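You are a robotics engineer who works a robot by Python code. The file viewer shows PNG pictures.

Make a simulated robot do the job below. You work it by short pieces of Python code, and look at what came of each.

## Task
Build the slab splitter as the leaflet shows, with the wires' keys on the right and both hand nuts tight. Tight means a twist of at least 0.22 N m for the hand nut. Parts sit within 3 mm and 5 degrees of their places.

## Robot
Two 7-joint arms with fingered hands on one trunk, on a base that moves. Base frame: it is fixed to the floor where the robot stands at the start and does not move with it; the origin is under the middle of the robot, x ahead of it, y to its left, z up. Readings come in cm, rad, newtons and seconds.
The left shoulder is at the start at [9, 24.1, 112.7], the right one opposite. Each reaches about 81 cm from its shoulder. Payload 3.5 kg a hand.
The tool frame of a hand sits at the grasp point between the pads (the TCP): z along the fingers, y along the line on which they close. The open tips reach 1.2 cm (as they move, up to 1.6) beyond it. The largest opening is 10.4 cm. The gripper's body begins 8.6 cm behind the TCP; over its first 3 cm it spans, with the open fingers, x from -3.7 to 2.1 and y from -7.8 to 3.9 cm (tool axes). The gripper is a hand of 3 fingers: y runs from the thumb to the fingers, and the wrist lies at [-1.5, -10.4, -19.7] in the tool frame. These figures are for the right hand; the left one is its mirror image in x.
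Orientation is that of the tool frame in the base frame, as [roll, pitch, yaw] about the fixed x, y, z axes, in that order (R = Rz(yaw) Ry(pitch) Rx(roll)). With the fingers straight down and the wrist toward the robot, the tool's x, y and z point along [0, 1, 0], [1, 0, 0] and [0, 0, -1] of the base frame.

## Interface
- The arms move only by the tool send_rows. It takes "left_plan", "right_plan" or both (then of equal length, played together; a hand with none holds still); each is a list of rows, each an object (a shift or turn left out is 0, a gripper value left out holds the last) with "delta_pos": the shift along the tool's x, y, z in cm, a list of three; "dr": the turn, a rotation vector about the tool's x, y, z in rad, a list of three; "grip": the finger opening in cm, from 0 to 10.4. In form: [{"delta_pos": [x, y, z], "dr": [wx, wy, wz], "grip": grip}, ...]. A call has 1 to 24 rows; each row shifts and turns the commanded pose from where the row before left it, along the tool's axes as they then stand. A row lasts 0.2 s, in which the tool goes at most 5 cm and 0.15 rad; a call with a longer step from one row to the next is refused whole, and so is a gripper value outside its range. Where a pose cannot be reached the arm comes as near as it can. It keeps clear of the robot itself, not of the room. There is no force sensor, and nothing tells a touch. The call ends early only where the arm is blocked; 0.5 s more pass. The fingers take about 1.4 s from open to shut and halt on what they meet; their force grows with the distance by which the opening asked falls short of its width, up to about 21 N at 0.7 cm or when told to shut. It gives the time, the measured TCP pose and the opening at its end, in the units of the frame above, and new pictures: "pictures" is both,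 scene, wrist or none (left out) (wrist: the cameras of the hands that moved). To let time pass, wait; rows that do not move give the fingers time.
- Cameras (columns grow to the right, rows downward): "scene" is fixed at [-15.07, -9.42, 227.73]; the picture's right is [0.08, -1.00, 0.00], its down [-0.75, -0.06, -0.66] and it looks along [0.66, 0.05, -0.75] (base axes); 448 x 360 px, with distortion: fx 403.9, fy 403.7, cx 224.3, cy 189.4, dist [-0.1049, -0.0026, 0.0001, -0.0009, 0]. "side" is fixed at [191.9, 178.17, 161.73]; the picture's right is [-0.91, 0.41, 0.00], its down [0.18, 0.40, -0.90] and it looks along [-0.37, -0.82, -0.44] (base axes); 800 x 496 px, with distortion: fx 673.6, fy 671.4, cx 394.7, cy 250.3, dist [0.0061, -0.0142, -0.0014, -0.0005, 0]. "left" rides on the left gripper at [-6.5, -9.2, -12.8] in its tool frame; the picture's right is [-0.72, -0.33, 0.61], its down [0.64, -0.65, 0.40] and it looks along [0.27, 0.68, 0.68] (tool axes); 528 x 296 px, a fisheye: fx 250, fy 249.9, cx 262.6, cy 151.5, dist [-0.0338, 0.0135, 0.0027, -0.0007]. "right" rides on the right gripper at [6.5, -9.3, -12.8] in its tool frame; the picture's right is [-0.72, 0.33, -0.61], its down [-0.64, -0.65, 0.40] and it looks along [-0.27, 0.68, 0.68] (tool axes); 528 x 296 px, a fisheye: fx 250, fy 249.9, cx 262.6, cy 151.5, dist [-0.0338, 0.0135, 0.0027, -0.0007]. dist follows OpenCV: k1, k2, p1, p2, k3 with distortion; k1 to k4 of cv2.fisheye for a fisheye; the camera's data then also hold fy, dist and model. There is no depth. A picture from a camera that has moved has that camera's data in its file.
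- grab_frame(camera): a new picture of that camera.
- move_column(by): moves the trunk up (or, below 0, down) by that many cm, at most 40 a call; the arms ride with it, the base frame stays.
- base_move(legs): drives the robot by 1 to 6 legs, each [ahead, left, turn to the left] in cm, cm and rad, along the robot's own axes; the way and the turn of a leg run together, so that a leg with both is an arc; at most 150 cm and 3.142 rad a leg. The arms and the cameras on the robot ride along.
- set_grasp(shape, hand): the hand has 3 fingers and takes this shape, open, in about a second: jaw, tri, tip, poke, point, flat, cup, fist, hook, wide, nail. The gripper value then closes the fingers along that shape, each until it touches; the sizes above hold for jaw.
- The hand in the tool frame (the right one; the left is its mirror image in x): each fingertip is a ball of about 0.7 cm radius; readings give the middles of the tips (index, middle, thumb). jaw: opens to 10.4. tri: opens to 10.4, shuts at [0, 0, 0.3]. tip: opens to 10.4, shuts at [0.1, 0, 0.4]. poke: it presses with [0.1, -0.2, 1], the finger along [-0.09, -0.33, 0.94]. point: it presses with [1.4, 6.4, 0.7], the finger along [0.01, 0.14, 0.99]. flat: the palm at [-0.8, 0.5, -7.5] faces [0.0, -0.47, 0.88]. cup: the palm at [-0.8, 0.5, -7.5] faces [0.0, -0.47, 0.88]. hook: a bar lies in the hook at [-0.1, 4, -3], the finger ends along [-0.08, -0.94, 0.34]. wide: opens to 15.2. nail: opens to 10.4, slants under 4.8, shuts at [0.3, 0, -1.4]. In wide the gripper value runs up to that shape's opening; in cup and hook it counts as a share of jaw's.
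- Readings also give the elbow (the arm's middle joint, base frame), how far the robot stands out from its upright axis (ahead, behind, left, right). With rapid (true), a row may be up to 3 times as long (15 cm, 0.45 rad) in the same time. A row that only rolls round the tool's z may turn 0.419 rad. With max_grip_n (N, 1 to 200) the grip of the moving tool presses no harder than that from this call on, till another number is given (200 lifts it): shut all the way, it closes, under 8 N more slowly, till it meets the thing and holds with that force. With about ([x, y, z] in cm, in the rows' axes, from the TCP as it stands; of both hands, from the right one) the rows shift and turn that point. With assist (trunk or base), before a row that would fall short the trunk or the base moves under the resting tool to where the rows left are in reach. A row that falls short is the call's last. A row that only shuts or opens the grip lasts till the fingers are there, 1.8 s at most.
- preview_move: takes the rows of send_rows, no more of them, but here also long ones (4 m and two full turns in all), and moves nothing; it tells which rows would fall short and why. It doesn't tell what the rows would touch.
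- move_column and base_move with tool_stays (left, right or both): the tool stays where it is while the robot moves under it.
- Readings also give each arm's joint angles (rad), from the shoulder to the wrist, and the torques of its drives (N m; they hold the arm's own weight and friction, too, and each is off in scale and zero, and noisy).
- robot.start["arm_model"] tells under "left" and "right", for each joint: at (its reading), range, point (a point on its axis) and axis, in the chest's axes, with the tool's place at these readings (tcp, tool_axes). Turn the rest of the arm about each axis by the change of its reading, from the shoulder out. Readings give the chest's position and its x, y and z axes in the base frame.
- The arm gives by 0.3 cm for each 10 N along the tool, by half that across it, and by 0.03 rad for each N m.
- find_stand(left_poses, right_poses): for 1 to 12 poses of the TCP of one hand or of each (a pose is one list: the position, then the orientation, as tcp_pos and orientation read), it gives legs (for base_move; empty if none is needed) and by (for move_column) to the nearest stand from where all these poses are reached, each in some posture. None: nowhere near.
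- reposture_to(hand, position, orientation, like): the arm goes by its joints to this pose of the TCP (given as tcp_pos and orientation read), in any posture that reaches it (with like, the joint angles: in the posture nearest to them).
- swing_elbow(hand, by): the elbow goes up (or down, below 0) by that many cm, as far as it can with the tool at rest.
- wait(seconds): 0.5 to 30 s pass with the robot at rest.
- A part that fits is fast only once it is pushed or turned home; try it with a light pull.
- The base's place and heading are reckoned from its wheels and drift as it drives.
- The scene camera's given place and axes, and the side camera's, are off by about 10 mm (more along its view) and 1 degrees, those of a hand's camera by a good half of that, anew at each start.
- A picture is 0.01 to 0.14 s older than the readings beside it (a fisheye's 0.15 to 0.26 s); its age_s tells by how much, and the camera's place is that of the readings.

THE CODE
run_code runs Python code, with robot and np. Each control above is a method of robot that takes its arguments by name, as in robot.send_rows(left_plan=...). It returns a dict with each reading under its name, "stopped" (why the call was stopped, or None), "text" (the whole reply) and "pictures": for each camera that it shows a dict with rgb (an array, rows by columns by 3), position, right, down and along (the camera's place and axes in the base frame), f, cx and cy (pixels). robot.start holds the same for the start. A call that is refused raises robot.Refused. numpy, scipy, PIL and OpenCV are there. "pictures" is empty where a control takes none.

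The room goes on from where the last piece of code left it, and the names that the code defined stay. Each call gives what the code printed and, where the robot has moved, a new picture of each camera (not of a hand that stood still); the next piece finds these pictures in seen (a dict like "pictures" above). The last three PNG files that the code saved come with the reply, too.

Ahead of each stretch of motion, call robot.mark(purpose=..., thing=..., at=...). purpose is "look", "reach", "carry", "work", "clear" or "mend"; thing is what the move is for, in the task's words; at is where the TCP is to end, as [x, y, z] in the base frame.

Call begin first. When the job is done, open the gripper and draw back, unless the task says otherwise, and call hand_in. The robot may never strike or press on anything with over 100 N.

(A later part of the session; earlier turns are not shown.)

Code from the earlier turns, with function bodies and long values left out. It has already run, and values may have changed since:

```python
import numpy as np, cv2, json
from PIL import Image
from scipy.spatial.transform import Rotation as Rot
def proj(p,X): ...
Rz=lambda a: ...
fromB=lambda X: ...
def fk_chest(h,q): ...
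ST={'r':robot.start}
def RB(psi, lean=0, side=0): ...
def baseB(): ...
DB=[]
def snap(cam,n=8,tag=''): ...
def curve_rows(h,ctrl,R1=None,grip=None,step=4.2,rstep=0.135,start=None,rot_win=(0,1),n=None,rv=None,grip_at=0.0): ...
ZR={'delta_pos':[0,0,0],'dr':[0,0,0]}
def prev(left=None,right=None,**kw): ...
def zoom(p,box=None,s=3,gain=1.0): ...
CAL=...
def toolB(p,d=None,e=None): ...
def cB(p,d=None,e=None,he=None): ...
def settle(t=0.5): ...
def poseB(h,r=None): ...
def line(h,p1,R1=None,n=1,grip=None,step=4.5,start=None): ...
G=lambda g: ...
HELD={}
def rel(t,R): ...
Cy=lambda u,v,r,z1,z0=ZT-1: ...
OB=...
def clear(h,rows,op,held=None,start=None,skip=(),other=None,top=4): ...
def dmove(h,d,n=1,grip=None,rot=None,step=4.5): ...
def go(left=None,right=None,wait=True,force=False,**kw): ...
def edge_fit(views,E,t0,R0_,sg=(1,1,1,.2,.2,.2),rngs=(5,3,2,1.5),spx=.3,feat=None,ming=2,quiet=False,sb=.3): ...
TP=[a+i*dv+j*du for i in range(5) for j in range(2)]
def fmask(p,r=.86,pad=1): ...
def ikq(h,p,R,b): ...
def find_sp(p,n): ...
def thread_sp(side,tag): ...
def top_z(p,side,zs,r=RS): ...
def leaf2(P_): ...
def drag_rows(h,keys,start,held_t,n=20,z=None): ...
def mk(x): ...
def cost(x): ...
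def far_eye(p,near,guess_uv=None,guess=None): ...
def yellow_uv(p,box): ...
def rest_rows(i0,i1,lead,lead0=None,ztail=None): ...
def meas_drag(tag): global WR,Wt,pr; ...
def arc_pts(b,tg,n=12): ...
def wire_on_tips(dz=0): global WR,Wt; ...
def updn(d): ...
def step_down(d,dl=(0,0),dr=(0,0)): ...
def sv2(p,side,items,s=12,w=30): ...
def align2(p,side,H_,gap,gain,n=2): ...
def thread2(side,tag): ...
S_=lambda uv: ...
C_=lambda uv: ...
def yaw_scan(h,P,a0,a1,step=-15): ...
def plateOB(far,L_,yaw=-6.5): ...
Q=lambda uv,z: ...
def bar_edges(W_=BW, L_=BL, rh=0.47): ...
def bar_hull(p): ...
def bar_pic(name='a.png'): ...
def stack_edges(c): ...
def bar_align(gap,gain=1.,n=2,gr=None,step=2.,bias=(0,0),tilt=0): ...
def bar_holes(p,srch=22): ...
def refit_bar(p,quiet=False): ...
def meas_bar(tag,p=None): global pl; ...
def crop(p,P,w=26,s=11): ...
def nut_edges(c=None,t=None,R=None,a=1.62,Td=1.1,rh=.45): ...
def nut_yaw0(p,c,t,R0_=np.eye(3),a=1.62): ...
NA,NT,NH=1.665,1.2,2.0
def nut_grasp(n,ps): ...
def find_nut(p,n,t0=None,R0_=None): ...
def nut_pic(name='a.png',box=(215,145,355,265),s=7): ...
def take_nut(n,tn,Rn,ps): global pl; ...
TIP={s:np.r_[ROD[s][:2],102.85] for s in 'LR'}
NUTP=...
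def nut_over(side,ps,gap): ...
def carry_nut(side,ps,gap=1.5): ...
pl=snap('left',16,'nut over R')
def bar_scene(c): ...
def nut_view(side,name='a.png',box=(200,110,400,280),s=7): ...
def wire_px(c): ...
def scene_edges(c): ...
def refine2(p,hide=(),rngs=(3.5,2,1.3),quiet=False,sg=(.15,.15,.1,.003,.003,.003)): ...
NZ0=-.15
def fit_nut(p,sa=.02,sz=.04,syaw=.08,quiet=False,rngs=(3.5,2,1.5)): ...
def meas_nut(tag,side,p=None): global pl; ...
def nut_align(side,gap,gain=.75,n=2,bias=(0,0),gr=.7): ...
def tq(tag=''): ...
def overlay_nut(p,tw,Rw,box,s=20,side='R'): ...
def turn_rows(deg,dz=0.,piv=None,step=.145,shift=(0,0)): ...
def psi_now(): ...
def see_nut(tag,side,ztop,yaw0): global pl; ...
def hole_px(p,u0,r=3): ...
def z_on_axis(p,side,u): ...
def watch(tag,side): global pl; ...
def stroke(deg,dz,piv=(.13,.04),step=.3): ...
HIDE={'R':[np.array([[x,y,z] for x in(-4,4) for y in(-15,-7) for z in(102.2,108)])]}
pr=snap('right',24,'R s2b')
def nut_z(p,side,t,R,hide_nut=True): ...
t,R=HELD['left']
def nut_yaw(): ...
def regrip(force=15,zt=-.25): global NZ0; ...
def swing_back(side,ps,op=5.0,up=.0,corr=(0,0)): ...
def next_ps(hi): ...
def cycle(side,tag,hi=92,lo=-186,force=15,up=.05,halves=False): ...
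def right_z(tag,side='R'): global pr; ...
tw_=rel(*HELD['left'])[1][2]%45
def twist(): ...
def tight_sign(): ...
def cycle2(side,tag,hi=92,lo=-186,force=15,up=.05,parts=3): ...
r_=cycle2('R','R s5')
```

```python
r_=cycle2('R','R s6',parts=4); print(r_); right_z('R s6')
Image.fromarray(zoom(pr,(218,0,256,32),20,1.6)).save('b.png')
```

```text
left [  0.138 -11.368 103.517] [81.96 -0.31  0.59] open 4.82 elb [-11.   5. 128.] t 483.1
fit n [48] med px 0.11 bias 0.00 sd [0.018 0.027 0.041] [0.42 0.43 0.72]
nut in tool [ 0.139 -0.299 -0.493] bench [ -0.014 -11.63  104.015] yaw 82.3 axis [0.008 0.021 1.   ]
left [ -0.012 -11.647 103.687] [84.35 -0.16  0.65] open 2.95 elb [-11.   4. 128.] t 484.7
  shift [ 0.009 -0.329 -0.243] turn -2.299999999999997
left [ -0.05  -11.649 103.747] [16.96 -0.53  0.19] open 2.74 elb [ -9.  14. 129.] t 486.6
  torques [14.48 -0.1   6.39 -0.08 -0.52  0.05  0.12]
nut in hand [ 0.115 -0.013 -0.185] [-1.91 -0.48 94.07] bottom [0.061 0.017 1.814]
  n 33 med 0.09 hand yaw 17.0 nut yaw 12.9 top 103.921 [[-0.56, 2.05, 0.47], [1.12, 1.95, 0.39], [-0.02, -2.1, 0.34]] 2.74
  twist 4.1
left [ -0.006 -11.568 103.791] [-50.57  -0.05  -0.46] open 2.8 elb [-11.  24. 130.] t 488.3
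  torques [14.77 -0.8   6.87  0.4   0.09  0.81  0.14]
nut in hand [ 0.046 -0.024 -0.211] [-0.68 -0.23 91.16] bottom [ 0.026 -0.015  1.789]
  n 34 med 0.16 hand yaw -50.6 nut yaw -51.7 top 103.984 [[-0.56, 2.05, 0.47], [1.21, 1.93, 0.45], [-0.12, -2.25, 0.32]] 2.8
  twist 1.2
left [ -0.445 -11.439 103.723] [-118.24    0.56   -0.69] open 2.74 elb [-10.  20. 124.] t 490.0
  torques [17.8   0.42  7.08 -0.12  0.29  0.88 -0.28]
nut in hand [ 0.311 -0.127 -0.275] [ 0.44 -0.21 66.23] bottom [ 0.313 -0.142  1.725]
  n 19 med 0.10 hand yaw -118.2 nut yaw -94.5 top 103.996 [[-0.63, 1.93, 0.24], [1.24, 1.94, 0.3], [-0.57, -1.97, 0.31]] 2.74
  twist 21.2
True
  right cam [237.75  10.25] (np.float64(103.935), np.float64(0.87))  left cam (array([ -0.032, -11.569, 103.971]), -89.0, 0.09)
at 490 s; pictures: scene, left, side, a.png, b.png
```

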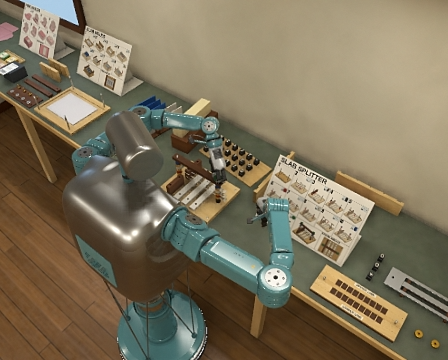

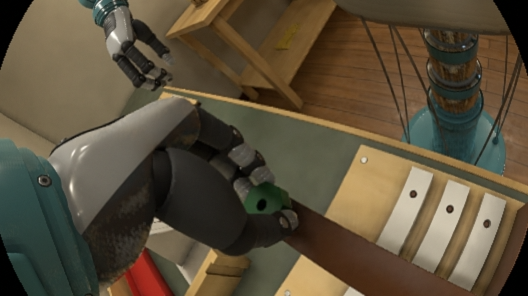

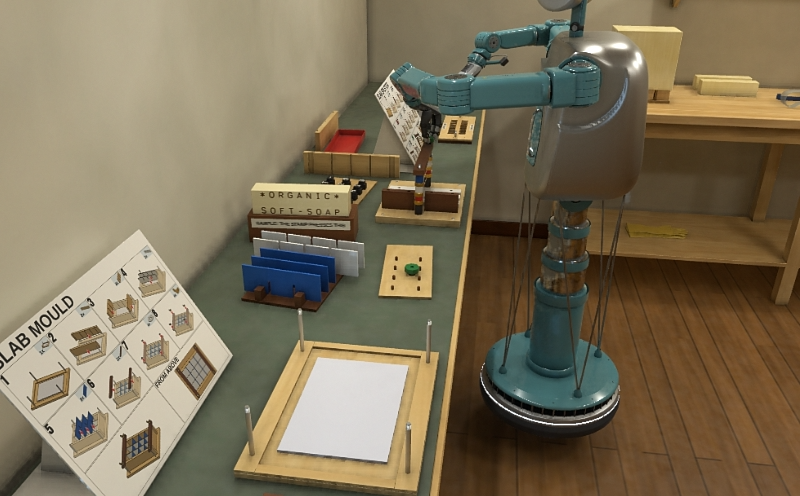

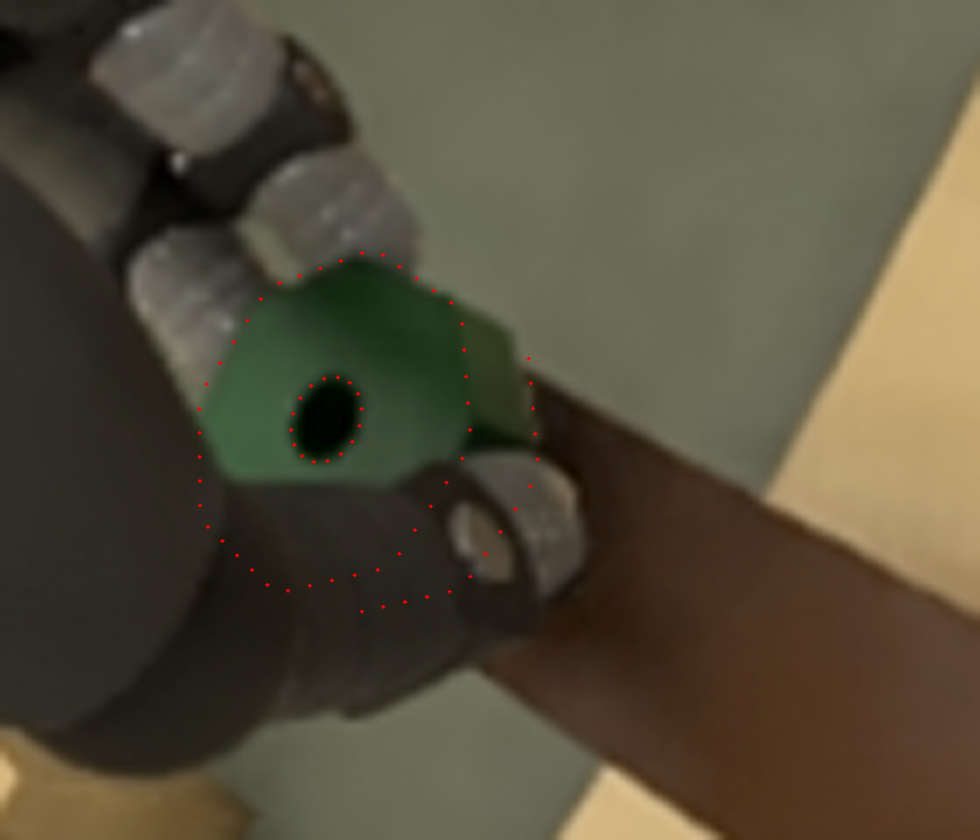

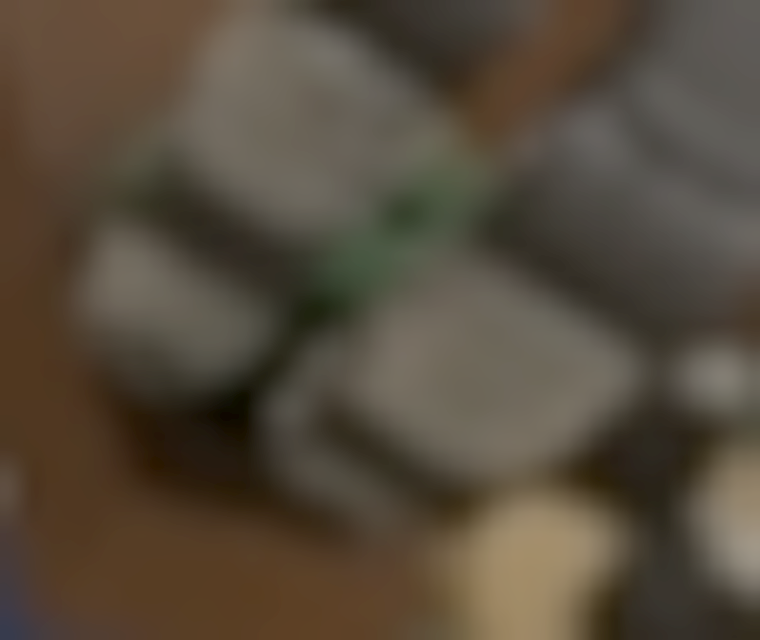

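```python
def read_tq(n=4):
    A=[np.array(ST['r']['left_joint torques'])]
    for i in range(n-1): settle(.5); A.append(np.array(ST['r']['left_joint torques']))
    A=np.array(A); print(A); return A.mean(0)
def jac():
    q=np.array(ST['r']['left_joint angles']); p,R,_=fk_chest('left',q); J=[]
    for i in range(7):
        d=np.zeros(7); d[i]=1e-5; p2,R2,_=fk_chest('left',q+d); J.append(np.r_[R.T@(p2-p)/1e-5/100,Rot.from_matrix(R.T@R2).as_rotvec()/1e-5])
    return np.array(J)   # rows: joints; columns: force (tool axes), moment
J=jac(); print(J.round(3))
T1=read_tq(4); print(T1); watch('R hold','R')
```

```text
[[ 0.2   -0.105 -0.397  0.469  0.883  0.004]
 [ 0.042 -0.488  0.016  0.059 -0.027 -0.998]
 [ 0.156  0.137 -0.357 -0.735  0.676 -0.062]
 [-0.224  0.246 -0.02  -0.056  0.03   0.998]
 [-0.103  0.166 -0.096 -0.841 -0.541 -0.031]
 [ 0.198  0.095 -0.035 -0.441  0.717 -0.54 ]
 [-0.035  0.012 -0.009 -0.    -0.602 -0.799]]
[[17.8   0.42  7.08 -0.12  0.29  0.88 -0.28]
 [17.91  0.42  6.94 -0.6   0.19  1.07 -0.32]
 [17.94  0.    6.87 -0.3   0.23  1.04 -0.37]
 [17.81 -0.12  7.22 -0.83  0.19  1.06 -0.37]]
[17.865  0.18   7.027 -0.463  0.225  1.013 -0.335]
  torques [17.81 -0.12  7.22 -0.83  0.19  1.06 -0.37]
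nut in hand [ 0.386 -0.107 -0.246] [ 1.33  1.31 58.89] bottom [ 0.446 -0.125  1.753]
  n 21 med 0.11 hand yaw -118.2 nut yaw -87.1 top 103.997 [[-0.63, 1.93, 0.24], [1.24, 1.94, 0.3], [-0.6, -1.98, 0.26]] 2.76
at 492 s; pictures: scene, side, a.png
```

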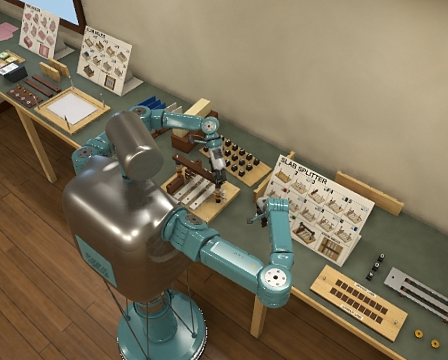

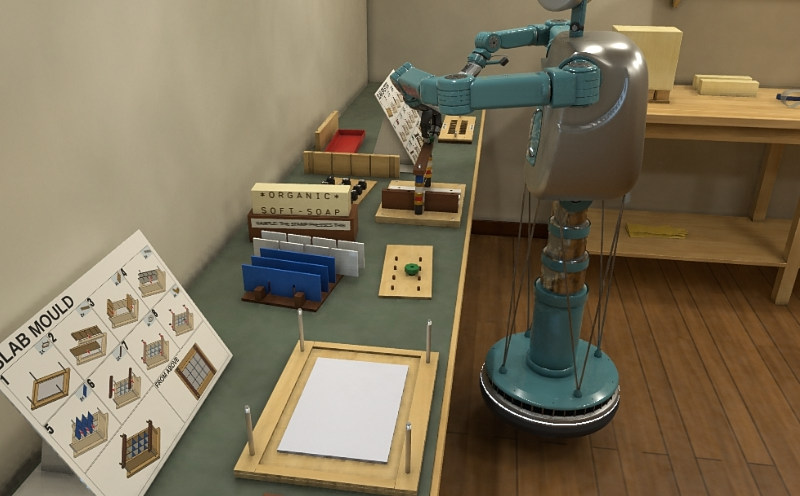

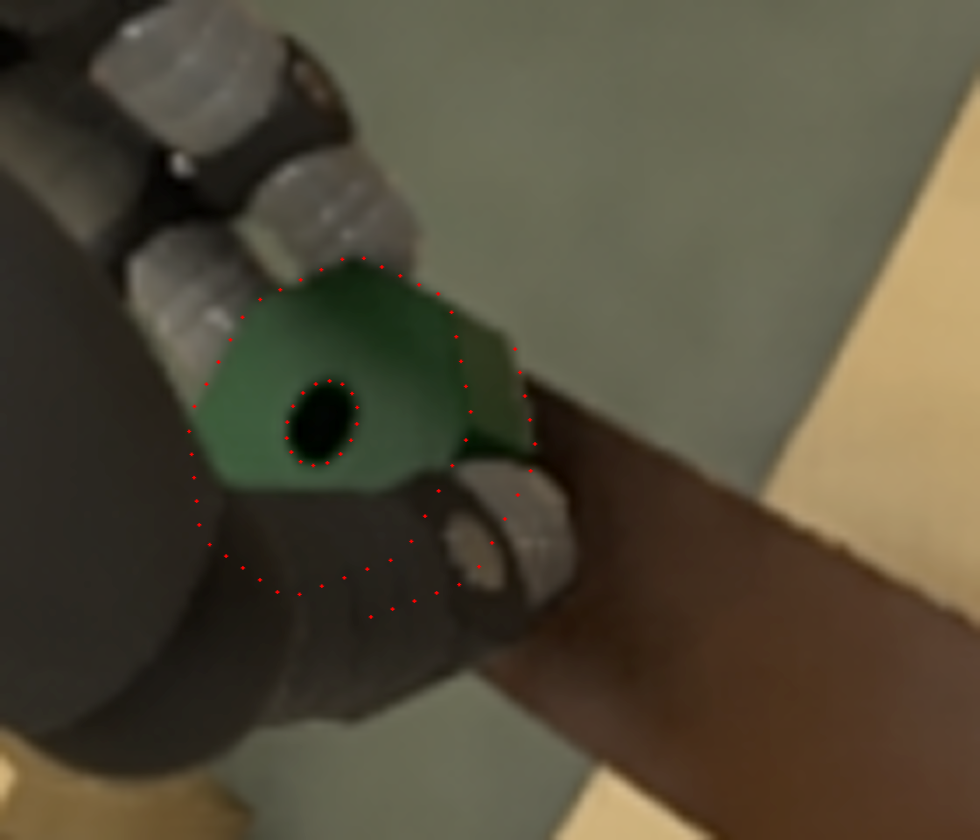

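```python
go(G(0)+[ZR],max_grip_n=200,wait=False)
stroke(10,0,piv=(.3,-.1),step=.06); T2=read_tq(3); print(T2); watch('R firm','R'); J2=jac()
```

```text
left [ -0.44  -11.315 103.772] [-118.24    0.53   -0.72] open 2.71 elb [-10.  20. 125.] t 492.0
left [ -0.417 -11.274 103.726] [-127.69    0.78   -0.75] open 2.66 elb [ -9.  18. 124.] t 493.4
[[18.71 -0.15  6.83  0.17  0.2   1.03 -0.43]
 [17.91 -0.23  7.06 -0.28  0.29  1.04 -0.42]
 [18.01 -0.05  7.02 -0.34  0.26  1.03 -0.47]]
[18.21  -0.143  6.97  -0.15   0.25   1.033 -0.44 ]
  torques [18.01 -0.05  7.02 -0.34  0.26  1.03 -0.47]
nut in hand [ 0.439 -0.031 -0.223] [ 0.08 -2.16 62.43] bottom [ 0.379 -0.07   1.776]
  n 25 med 0.09 hand yaw -127.7 nut yaw -100.2 top 103.909 [[-0.61, 1.81, 0.28], [1.1, 1.94, 0.43], [-0.3, -1.98, 0.31]] 2.66
at 494 s; pictures: scene, left, side, a.png
```

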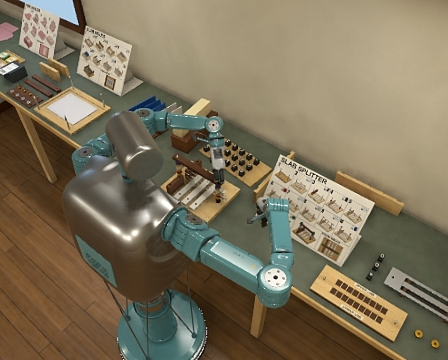

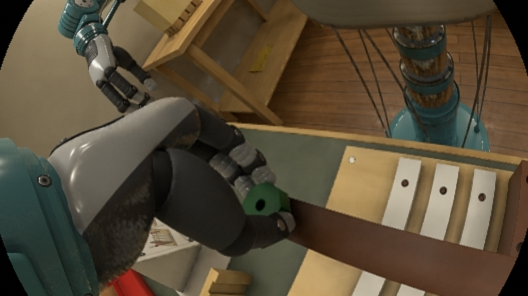

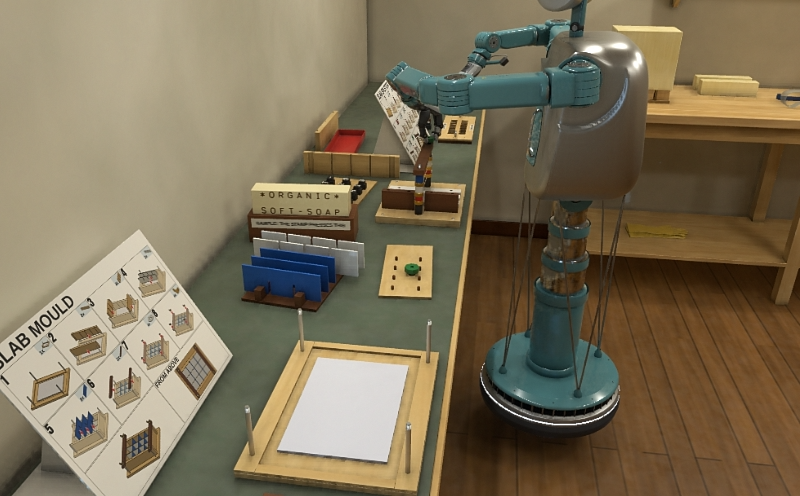

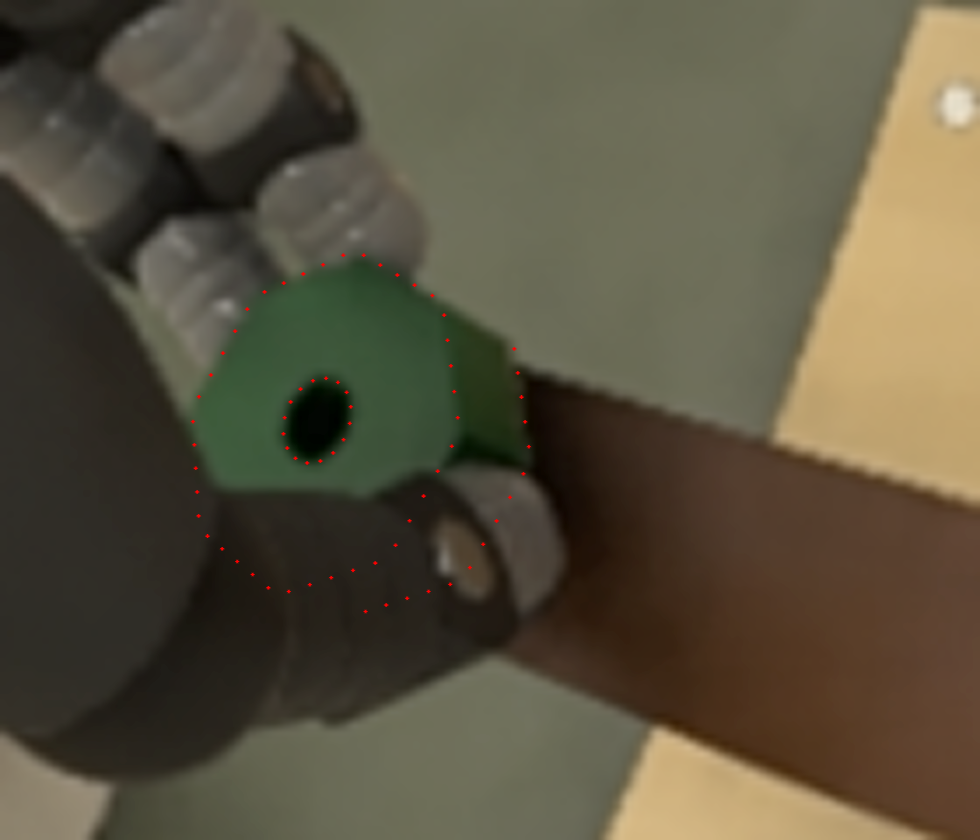

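```python
p,R=poseB('left')
robot.mark(purpose='clear',thing='hand nut',at=list(fromB(p+[0,0,4])))
go(G(4.9)); T0=read_tq(3); dT=T2-T0; print(dT)
def wrench(J,dT,c):
    sgT=np.array([.5,.5,.4,.3,.12,.1,.05]); sgW=np.array([15,15,15,.12,.12,2]); A=np.vstack([J/sgT[:,None],np.diag(1/sgW)]); w=np.linalg.lstsq(A,np.r_[dT/sgT,np.zeros(6)],rcond=None)[0]; C=np.linalg.inv(A.T@A)
    print('force',w[:3].round(1),'moment',w[3:].round(3),'sd Mz %.3f'%np.sqrt(C[5,5]),'about the nut %.3f'%(w[5]-(c[0]*w[1]-c[1]*w[0])/100),'res',(J@w-dT).round(2))
wrench(J2,dT,HELD['left'][0])
tn,yn=see_nut('R done','R',103.9,-100); print(nut_z(pl,'R',*HELD['left']))
NUTR=(tn,yn)
```

```text
left [ -0.159 -11.389 103.769] [-128.29    0.35   -0.5 ] open 4.88 elb [-10.  18. 124.] t 496.4
[[17.05  1.22  5.66  0.27  0.51 -0.04  0.14]
 [17.28  0.9   5.81  0.08  0.52  0.    0.16]
 [17.15  0.75  5.49 -0.26  0.49 -0.01  0.11]]
[ 1.05  -1.1    1.317 -0.18  -0.257  1.05  -0.577]
force [ 6.   0.8 -0.4] moment [0.013 0.008 0.471] sd Mz 0.085 about the nut 0.466 res [ 0.08 -0.03 -0.14 -0.08  0.03  0.   -0.  ]
fit n [53] med px 0.13 bias 0.02 sd [0.019 0.028 0.041] [0.48 0.34 0.77]
nut in tool [ 0.158  0.018 -0.206] bench [ -0.032 -11.494 103.952] yaw -99.7 axis [ 0.003 -0.016  1.   ]
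(array([ -0.023, -11.562, 103.958]), -99.3, 0.11)
at 497 s; pictures: scene, left, side, a.png
```

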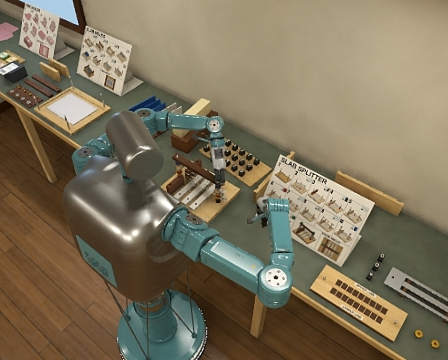

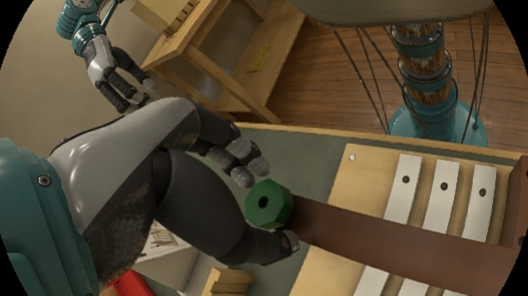

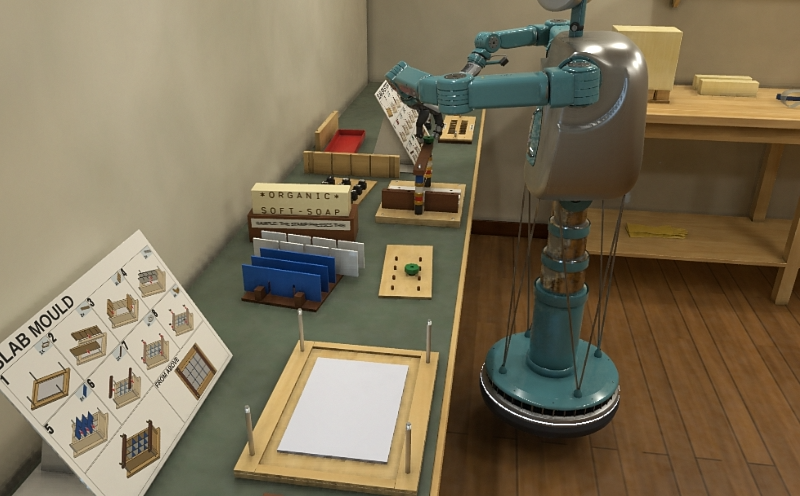

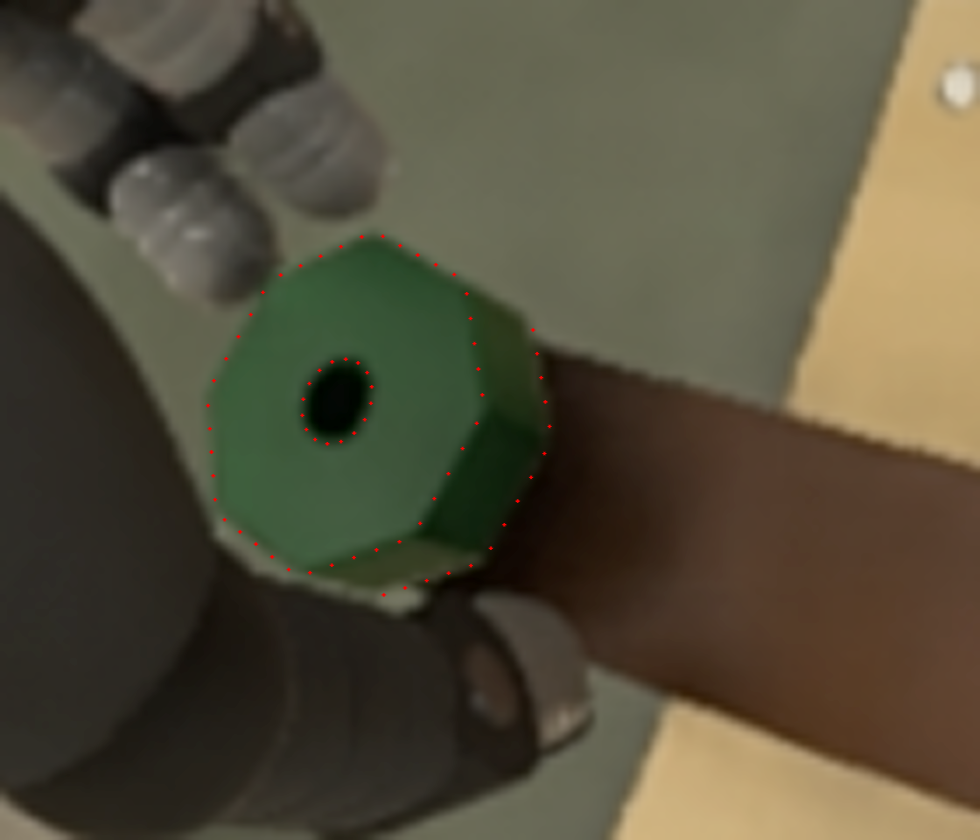

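```python
OB['nutR']=Cy(0,-11.57,1.8,104,101.9)
best=[]
for a in (-99,-54,-9,36,81,126):
    g,Rg=nut_grasp('green2',a); c_=clear('left',line('left',g,start=(g+[0,0,3],Rg),n=2),4.6,start=(g+[0,0,3],Rg),skip=('green2','table','tray'),top=2); print(a,c_,ikq('left',g,Rg,baseB()))
```

```text
-99 [('tp5', (-0.21, 1, 0)), ('tp3', (1.25, 1, 2))] (1.39, 0.16, 57.4)
-54 [('tp3', (-0.42, 1, 2)), ('tp4', (0.71, 1, 1))] (0.0, 0.81, 52.1)
-9 [('tp4', (0.38, 1, 0)), ('tp3', (1.48, 1, 2))] (0.0, 1.04, 44.8)
36 [('tp5', (-0.32, 1, 2)), ('tp2', (0.98, 1, 1))] (0.0, 0.8, 39.8)
81 [('tp5', (0.55, 1, 2)), ('tp3', (0.73, 1, 1))] (0.0, 0.59, 41.1)
126 [('tp3', (-0.2, 1, 1)), ('tp4', (1.33, 1, 2))] (10.83, 0.0, 47.6)
at 497 s; pictures: none, as the robot has not moved
```

```python
p,R=poseB('left'); top=p+[0,0,2.8]; g,Rg=nut_grasp('green2',-9)
r1=line('left',top,n=1)
r2=curve_rows('left',[top+[0,3,4],[-2,30,111],g+[0,0,17],g+[0,0,3.2]],Rg,start=(top,R),rot_win=(.02,.92),grip=4.6,grip_at=.3); c_=clear('left',r2,4.8,start=(top,R)); print(len(r2),c_); assert c_[0][1][0]>.9
assert 'every row' in prev(r1+r2)
go(r1,wait=False); robot.mark(purpose='reach',thing='hand nut',at=list(fromB(g))); go(r2)
pl=snap('left',14,'nut2 hover'); tn,Rn=find_nut(pl,'green2')
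print(TP)
c=cB(pl); im=zoom(pl,(215,145,385,285),7,1.2)
for q in np.array(TP).reshape(-1,np.array(TP).shape[-1]):
    for z in(86.66,87.7):
        u=proj(c,[[q[0],q[1],z]])[0]; cv2.circle(im,tuple(((u-[215,145]+.5)*7).astype(int).tolist()),3,(0,255,255),-1)
Image.fromarray(im).save('b.png')
```

```text
18 [('nutR', (1.93, 0, 1)), ('green2', (2.17, 17, 2)), ('tp4', (2.85, 17, 0)), ('tp3', (3.42, 17, 2))]
left [ -0.061 -11.343 106.547] [-128.23    0.41   -0.46] open 4.88 elb [-10.  18. 126.] t 498.0
left [-2.122 45.506 91.541] [-9.11  0.09  0.08] open 4.56 elb [-36.  46. 125.] t 502.6
fit n [57] med px 0.07 bias 0.21 sd [0.021 0.011 0.034] [0.17 0.16 0.65]
green2 off [ 0.108  0.123 -0.039] yaw [-0.15  -0.233 35.378] in tool [ 0.258 -0.298  2.876]
[array([ 1.061, 53.825, 87.21 ]), array([-4.939, 53.305, 87.21 ]), array([ 1.423, 48.889, 87.21 ]), array([-4.577, 48.37 , 87.21 ]), array([ 1.786, 43.953, 87.21 ]), array([-4.215, 43.434, 87.21 ]), array([ 2.148, 39.018, 87.21 ]), array([-3.852, 38.499, 87.21 ]), array([ 2.51 , 34.082, 87.21 ]), array([-3.49 , 33.563, 87.21 ])]
at 503 s; pictures: scene, left, side, a.png, b.png
```

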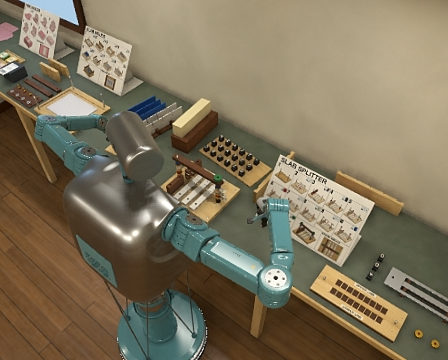

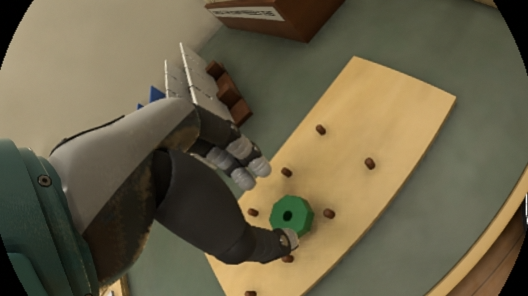

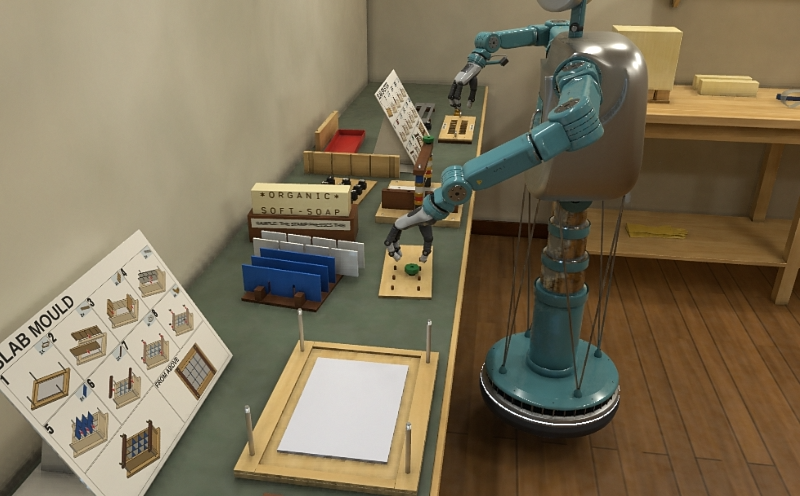

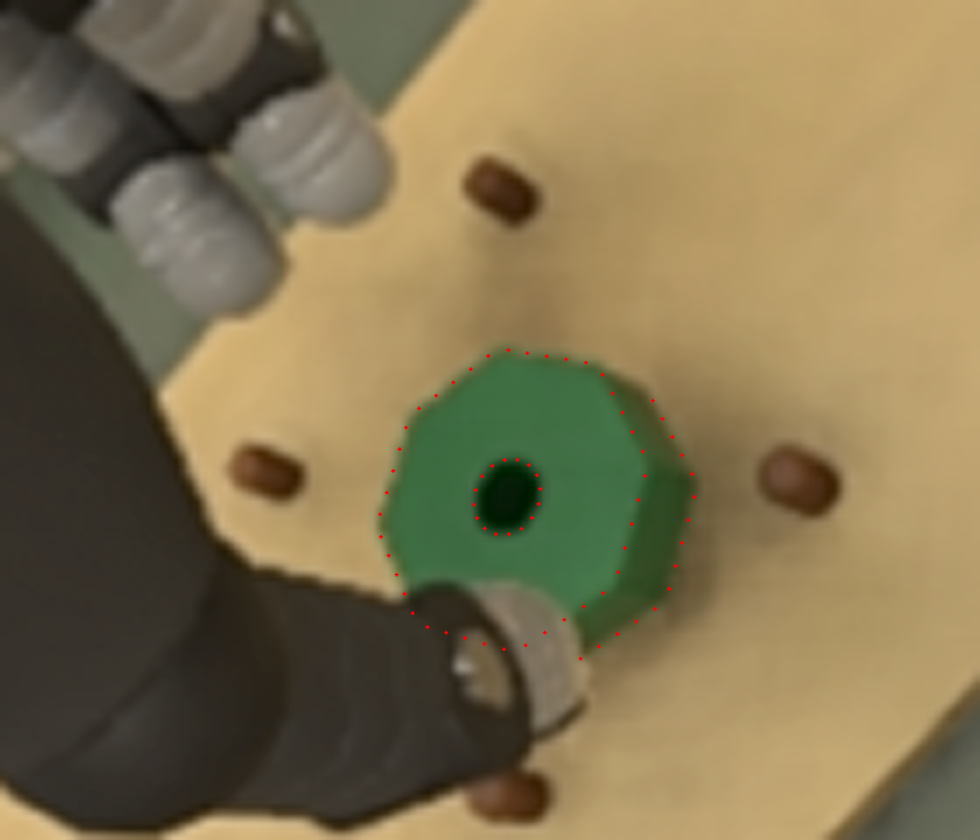

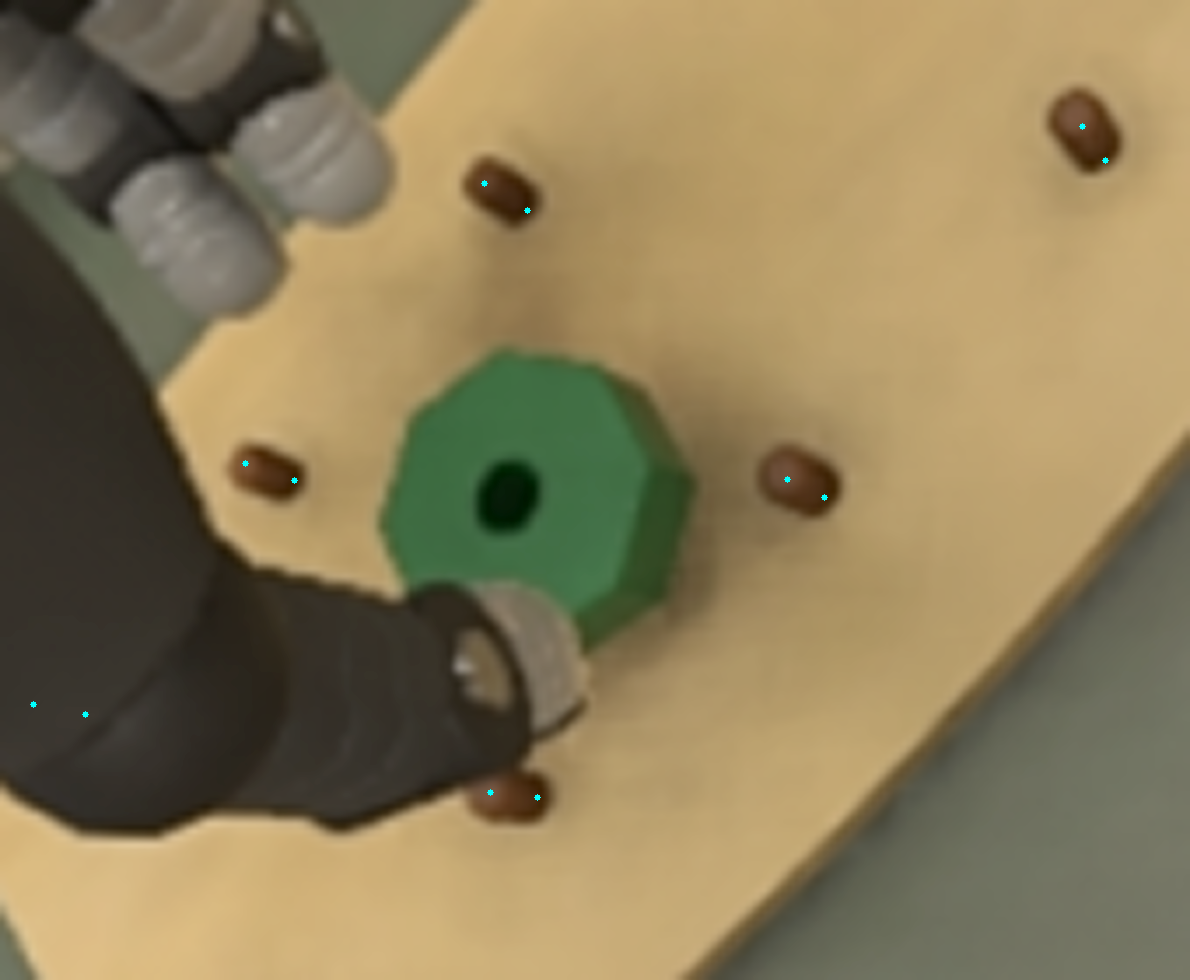

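```python
def take_nut(n,tn,Rn,ps):
    global pl,NZ0
    P_,R_=toolB(pl); Rg=RB(ps); g=tn-Rg@[.2,.0,0]+[0,0,.38-.58]
    go(line('left',g,Rg,step=1.3,start=(P_,R_))+G(0),max_grip_n=15); OB.pop(n,None)
    pl=snap('left',14,n+' held'); P_,R_=toolB(pl); HELD['left']=(R_.T@(tn-P_),R_.T@Rn); print(HELD['left'][0]); NZ0=float(HELD['left'][0][2])-.03; fit_nut(pl); nut_pic()
take_nut('green2',tn,Rn,-8.5); print(ST['r']['left_fingertips'])
assert 2.4<ST['r']['left_opening']<3.2 and np.linalg.norm(HELD['left'][0][:2]-[.15,.03])<.25
carry_nut('L',85)
pl=snap('left',16,'nut over L')
def meas_nut(tag,side,p=None):
    global pl
    pl=p or snap('left',16,tag); CAL['pic'][pl['id']]=np.zeros(6); fit_nut(pl); t,R=HELD['left']; P_,R_=toolB(pl); raw=P_+R_@(t+R@[0,0,-NH])-TIP[side]
    refine2(pl,[P_+(t+NUTP[:,:3]@R.T)@R_.T]); P_,R_=toolB(pl)
    b=P_+R_@(t+R@[0,0,-NH]); Rw=R_@R; print('bottom - tip',b-TIP[side],'unrefined',raw,'axis',Rw[:,2],'top z %.3f'%(P_+R_@t)[2],'yaw %.1f'%np.degrees(np.arctan2(Rw[1,0],Rw[0,0]))); meas_nut.raw=raw; return b-TIP[side]
e=meas_nut('nut over L','L',pl); nut_view('L',box=(230,160,360,260),s=11); nut_view('L','b.png',box=(180,60,528,296),s=4.2)
```

```text
left [-2.468 45.585 88.499] [-8.61 -0.11 -0.13] open 2.68 elb [-35.  45. 124.] t 505.5
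[ 0.243  0.042 -0.101]
fit n [35] med px 0.13 bias -0.01 sd [0.015 0.024 0.034] [0.73 0.5  1.  ]
nut in hand [ 0.167  0.05  -0.084] [-0.47  1.   48.31] bottom [0.191 0.079 1.915]
[[-0.72, 2.06, 0.37], [1.21, 1.89, 0.34], [0.04, -2.15, 0.34]]
17 [('rodL', (1.6, 14, 38)), ('bar', (2.4, 14, 38)), ('tp5', (3.58, 0, 31)), ('tp3', (3.8, 0, 27)), ('stackL', (3.95, 14, 38))] 34.9
left [  0.059  11.267 106.134] [84.98 -0.79 -0.64] open 2.67 elb [-12.  26. 133.] t 509.9
fit n [28] med px 0.16 bias 0.15 sd [0.017 0.025 0.035] [0.94 0.77 1.28]
nut in hand [ 0.137 -0.005 -0.107] [-0.58  1.33 48.74] bottom [0.169 0.031 1.893]
 refine 283 n 106 med 0.14 [ 0.002 -0.023  0.096  0.001 -0.004  0.001] sd [0.016 0.042 0.031]
bottom - tip [-0.069 -0.191  1.536] unrefined [-0.078 -0.17   1.44 ] axis [ 0.001 -0.006  1.   ] top z 106.386 yaw 126.3
at 510 s; pictures: scene, left, side, a.png, b.png
```

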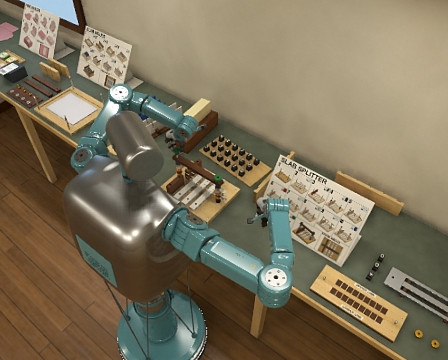

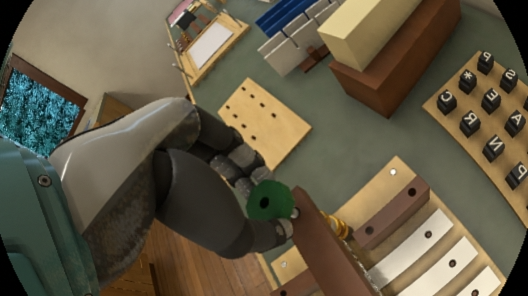

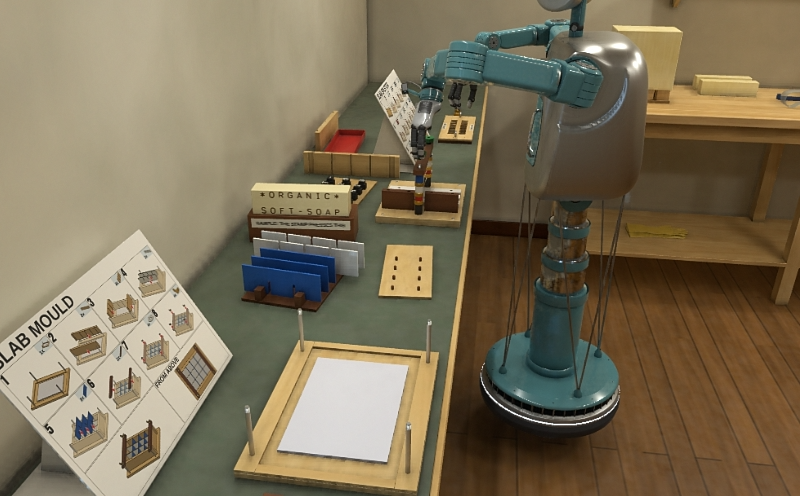

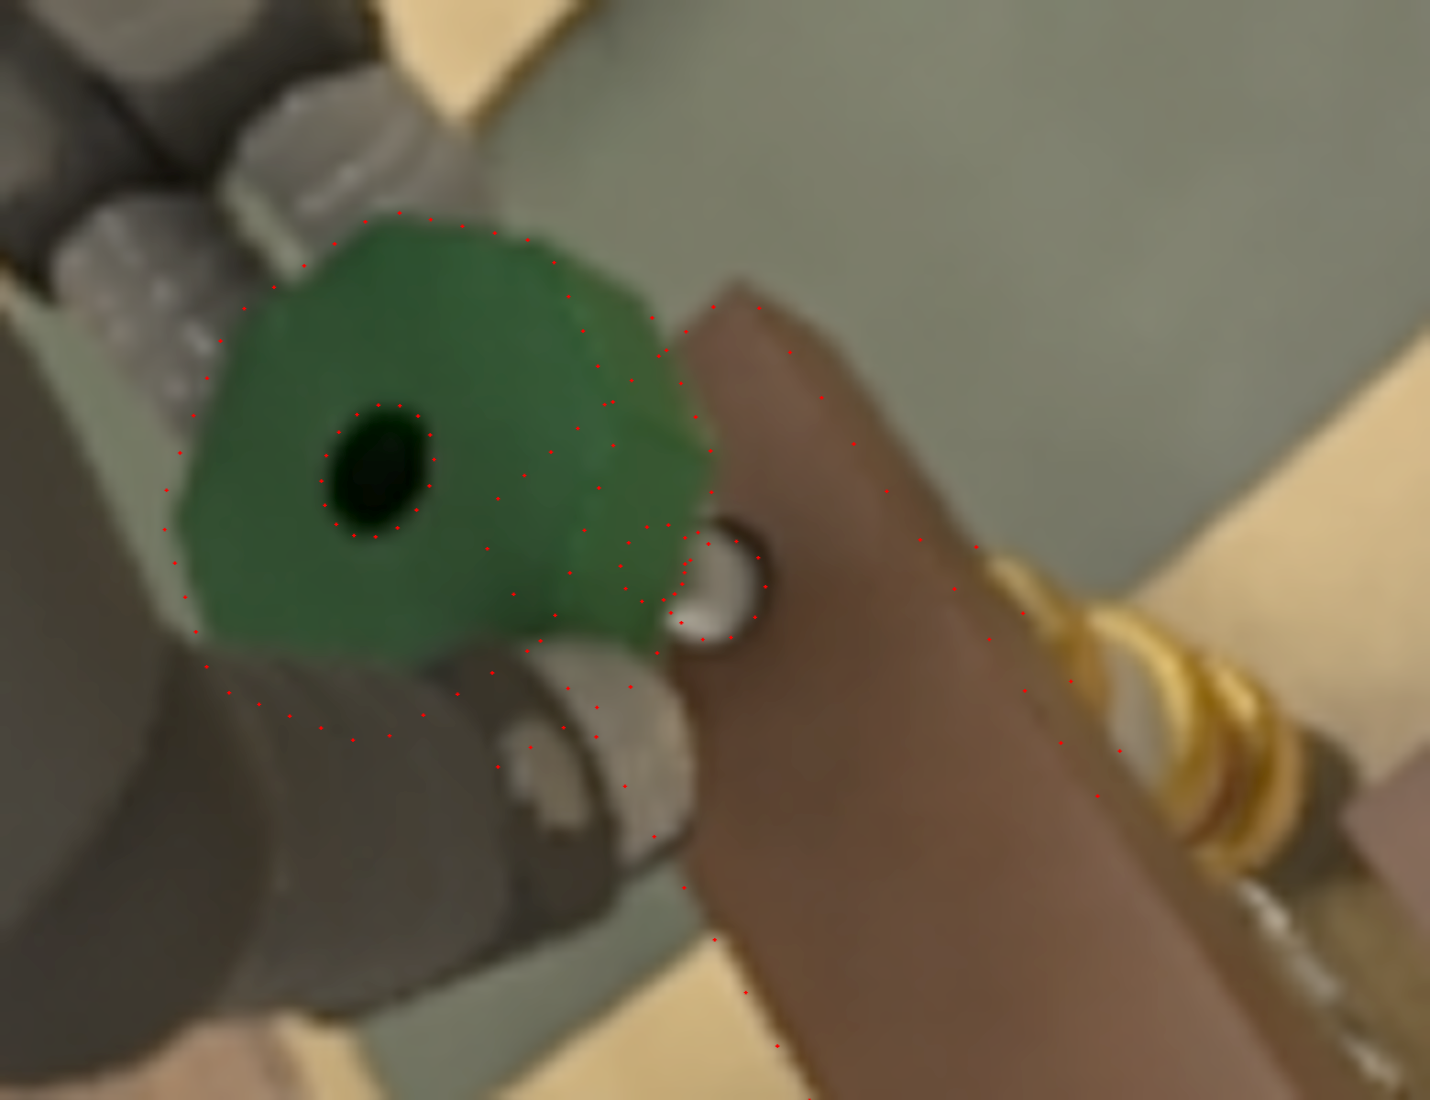

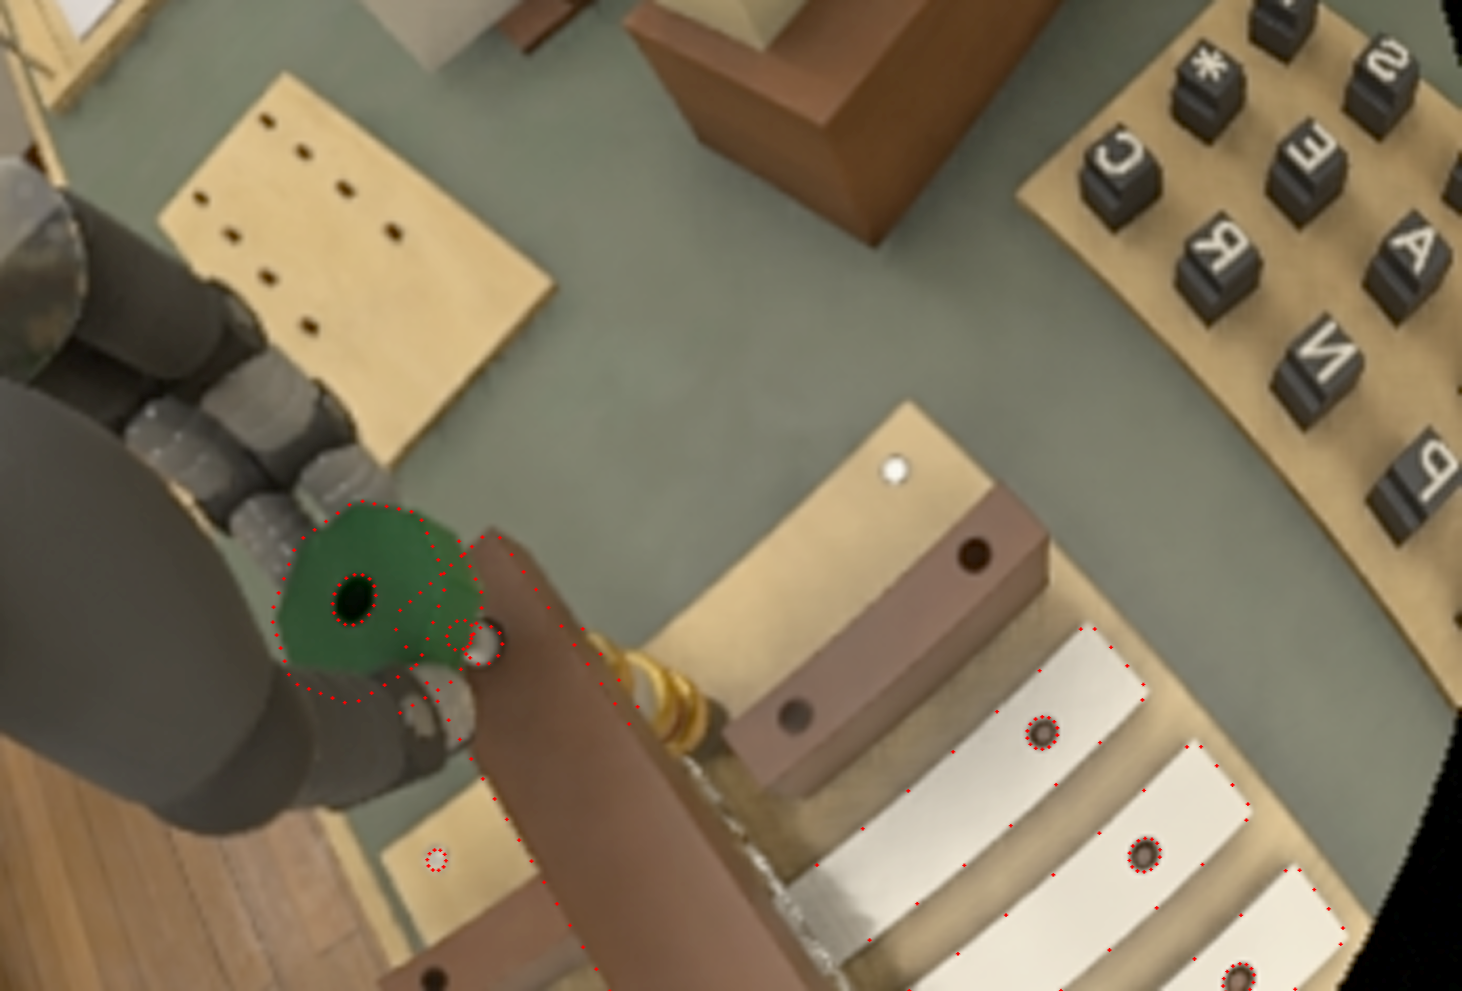

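```python
NB_=(0,.02)
go(nut_align('L',.2,gain=.75,n=2,bias=NB_))
e=meas_nut('nut near L','L'); tq('near L')
d=e[:2]-NB_
if np.linalg.norm(d)>.11:
    go(nut_align('L',.12,gain=.55,n=1,bias=NB_)); e=meas_nut('nut near2 L','L'); d=e[:2]-NB_
if np.linalg.norm(d)<.115:
    za=poseB('left')[0][2]; dz=e[2]+.47+.3
    go(dmove('left',[*(-.4*d),-dz],n=3)); print('asked',dz,'went',za-poseB('left')[0][2]); tq('on L'); e=meas_nut('nut on L','L')
nut_view('L',box=(230,160,360,260),s=11)
```

```text
left [  0.32   11.429 104.956] [85.03 -1.21 -0.98] open 2.67 elb [-12.  26. 134.] t 511.1
fit n [30] med px 0.14 bias 0.09 sd [0.016 0.024 0.034] [0.88 0.74 1.3 ]
nut in hand [ 0.087 -0.063 -0.165] [-0.77 -1.1  48.37] bottom [ 0.042 -0.055  1.834]
 refine 284 n 100 med 0.12 [-0.032  0.     0.093  0.    -0.003  0.   ] sd [0.015 0.042 0.03 ]
bottom - tip [ 0.266 -0.129  0.364] unrefined [ 0.292 -0.13   0.271] axis [-0.04   0.02   0.999] top z 105.212 yaw 126.7
  torques [14.88  1.21  5.4  -1.25 -0.29 -0.6   0.08]
left [ -0.019  11.472 104.789] [85.17 -0.55  0.71] open 2.67 elb [-12.  25. 134.] t 512.9
fit n [32] med px 0.19 bias 0.07 sd [0.015 0.024 0.034] [0.89 0.72 1.15]
nut in hand [ 0.071 -0.07  -0.18 ] [-0.58 -1.47 49.27] bottom [ 0.018 -0.073  1.819]
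 refine 285 n 100 med 0.14 [ 0.067 -0.027  0.063 -0.001 -0.002 -0.001] sd [0.015 0.041 0.03 ]
bottom - tip [ 0.059 -0.076  0.137] unrefined [-0.011 -0.048  0.074] axis [-0.015  0.013  1.   ] top z 104.987 yaw 125.8
left [ -0.042  11.552 104.049] [85.08 -0.33  0.57] open 2.67 elb [-12.  26. 133.] t 514.3
asked 0.9069938888360025 went 0.7400733531248704
  torques [12.98  0.65  3.72 -0.89 -0.04 -0.03  0.06]
fit n [31] med px 0.18 bias 0.00 sd [0.016 0.024 0.034] [0.88 0.7  1.2 ]
nut in hand [ 0.096 -0.069 -0.185] [-1.11 -0.84 49.86] bottom [ 0.054 -0.047  1.815]
 refine 286 n 96 med 0.13 [ 0.019 -0.     0.091 -0.002 -0.003 -0.001] sd [0.015 0.039 0.03 ]
bottom - tip [-0.034  0.058 -0.466] unrefined [-0.059  0.062 -0.557] axis [-0.015 -0.002  1.   ] top z 104.384 yaw 125.2
at 514 s; pictures: scene, left, side, a.png
```

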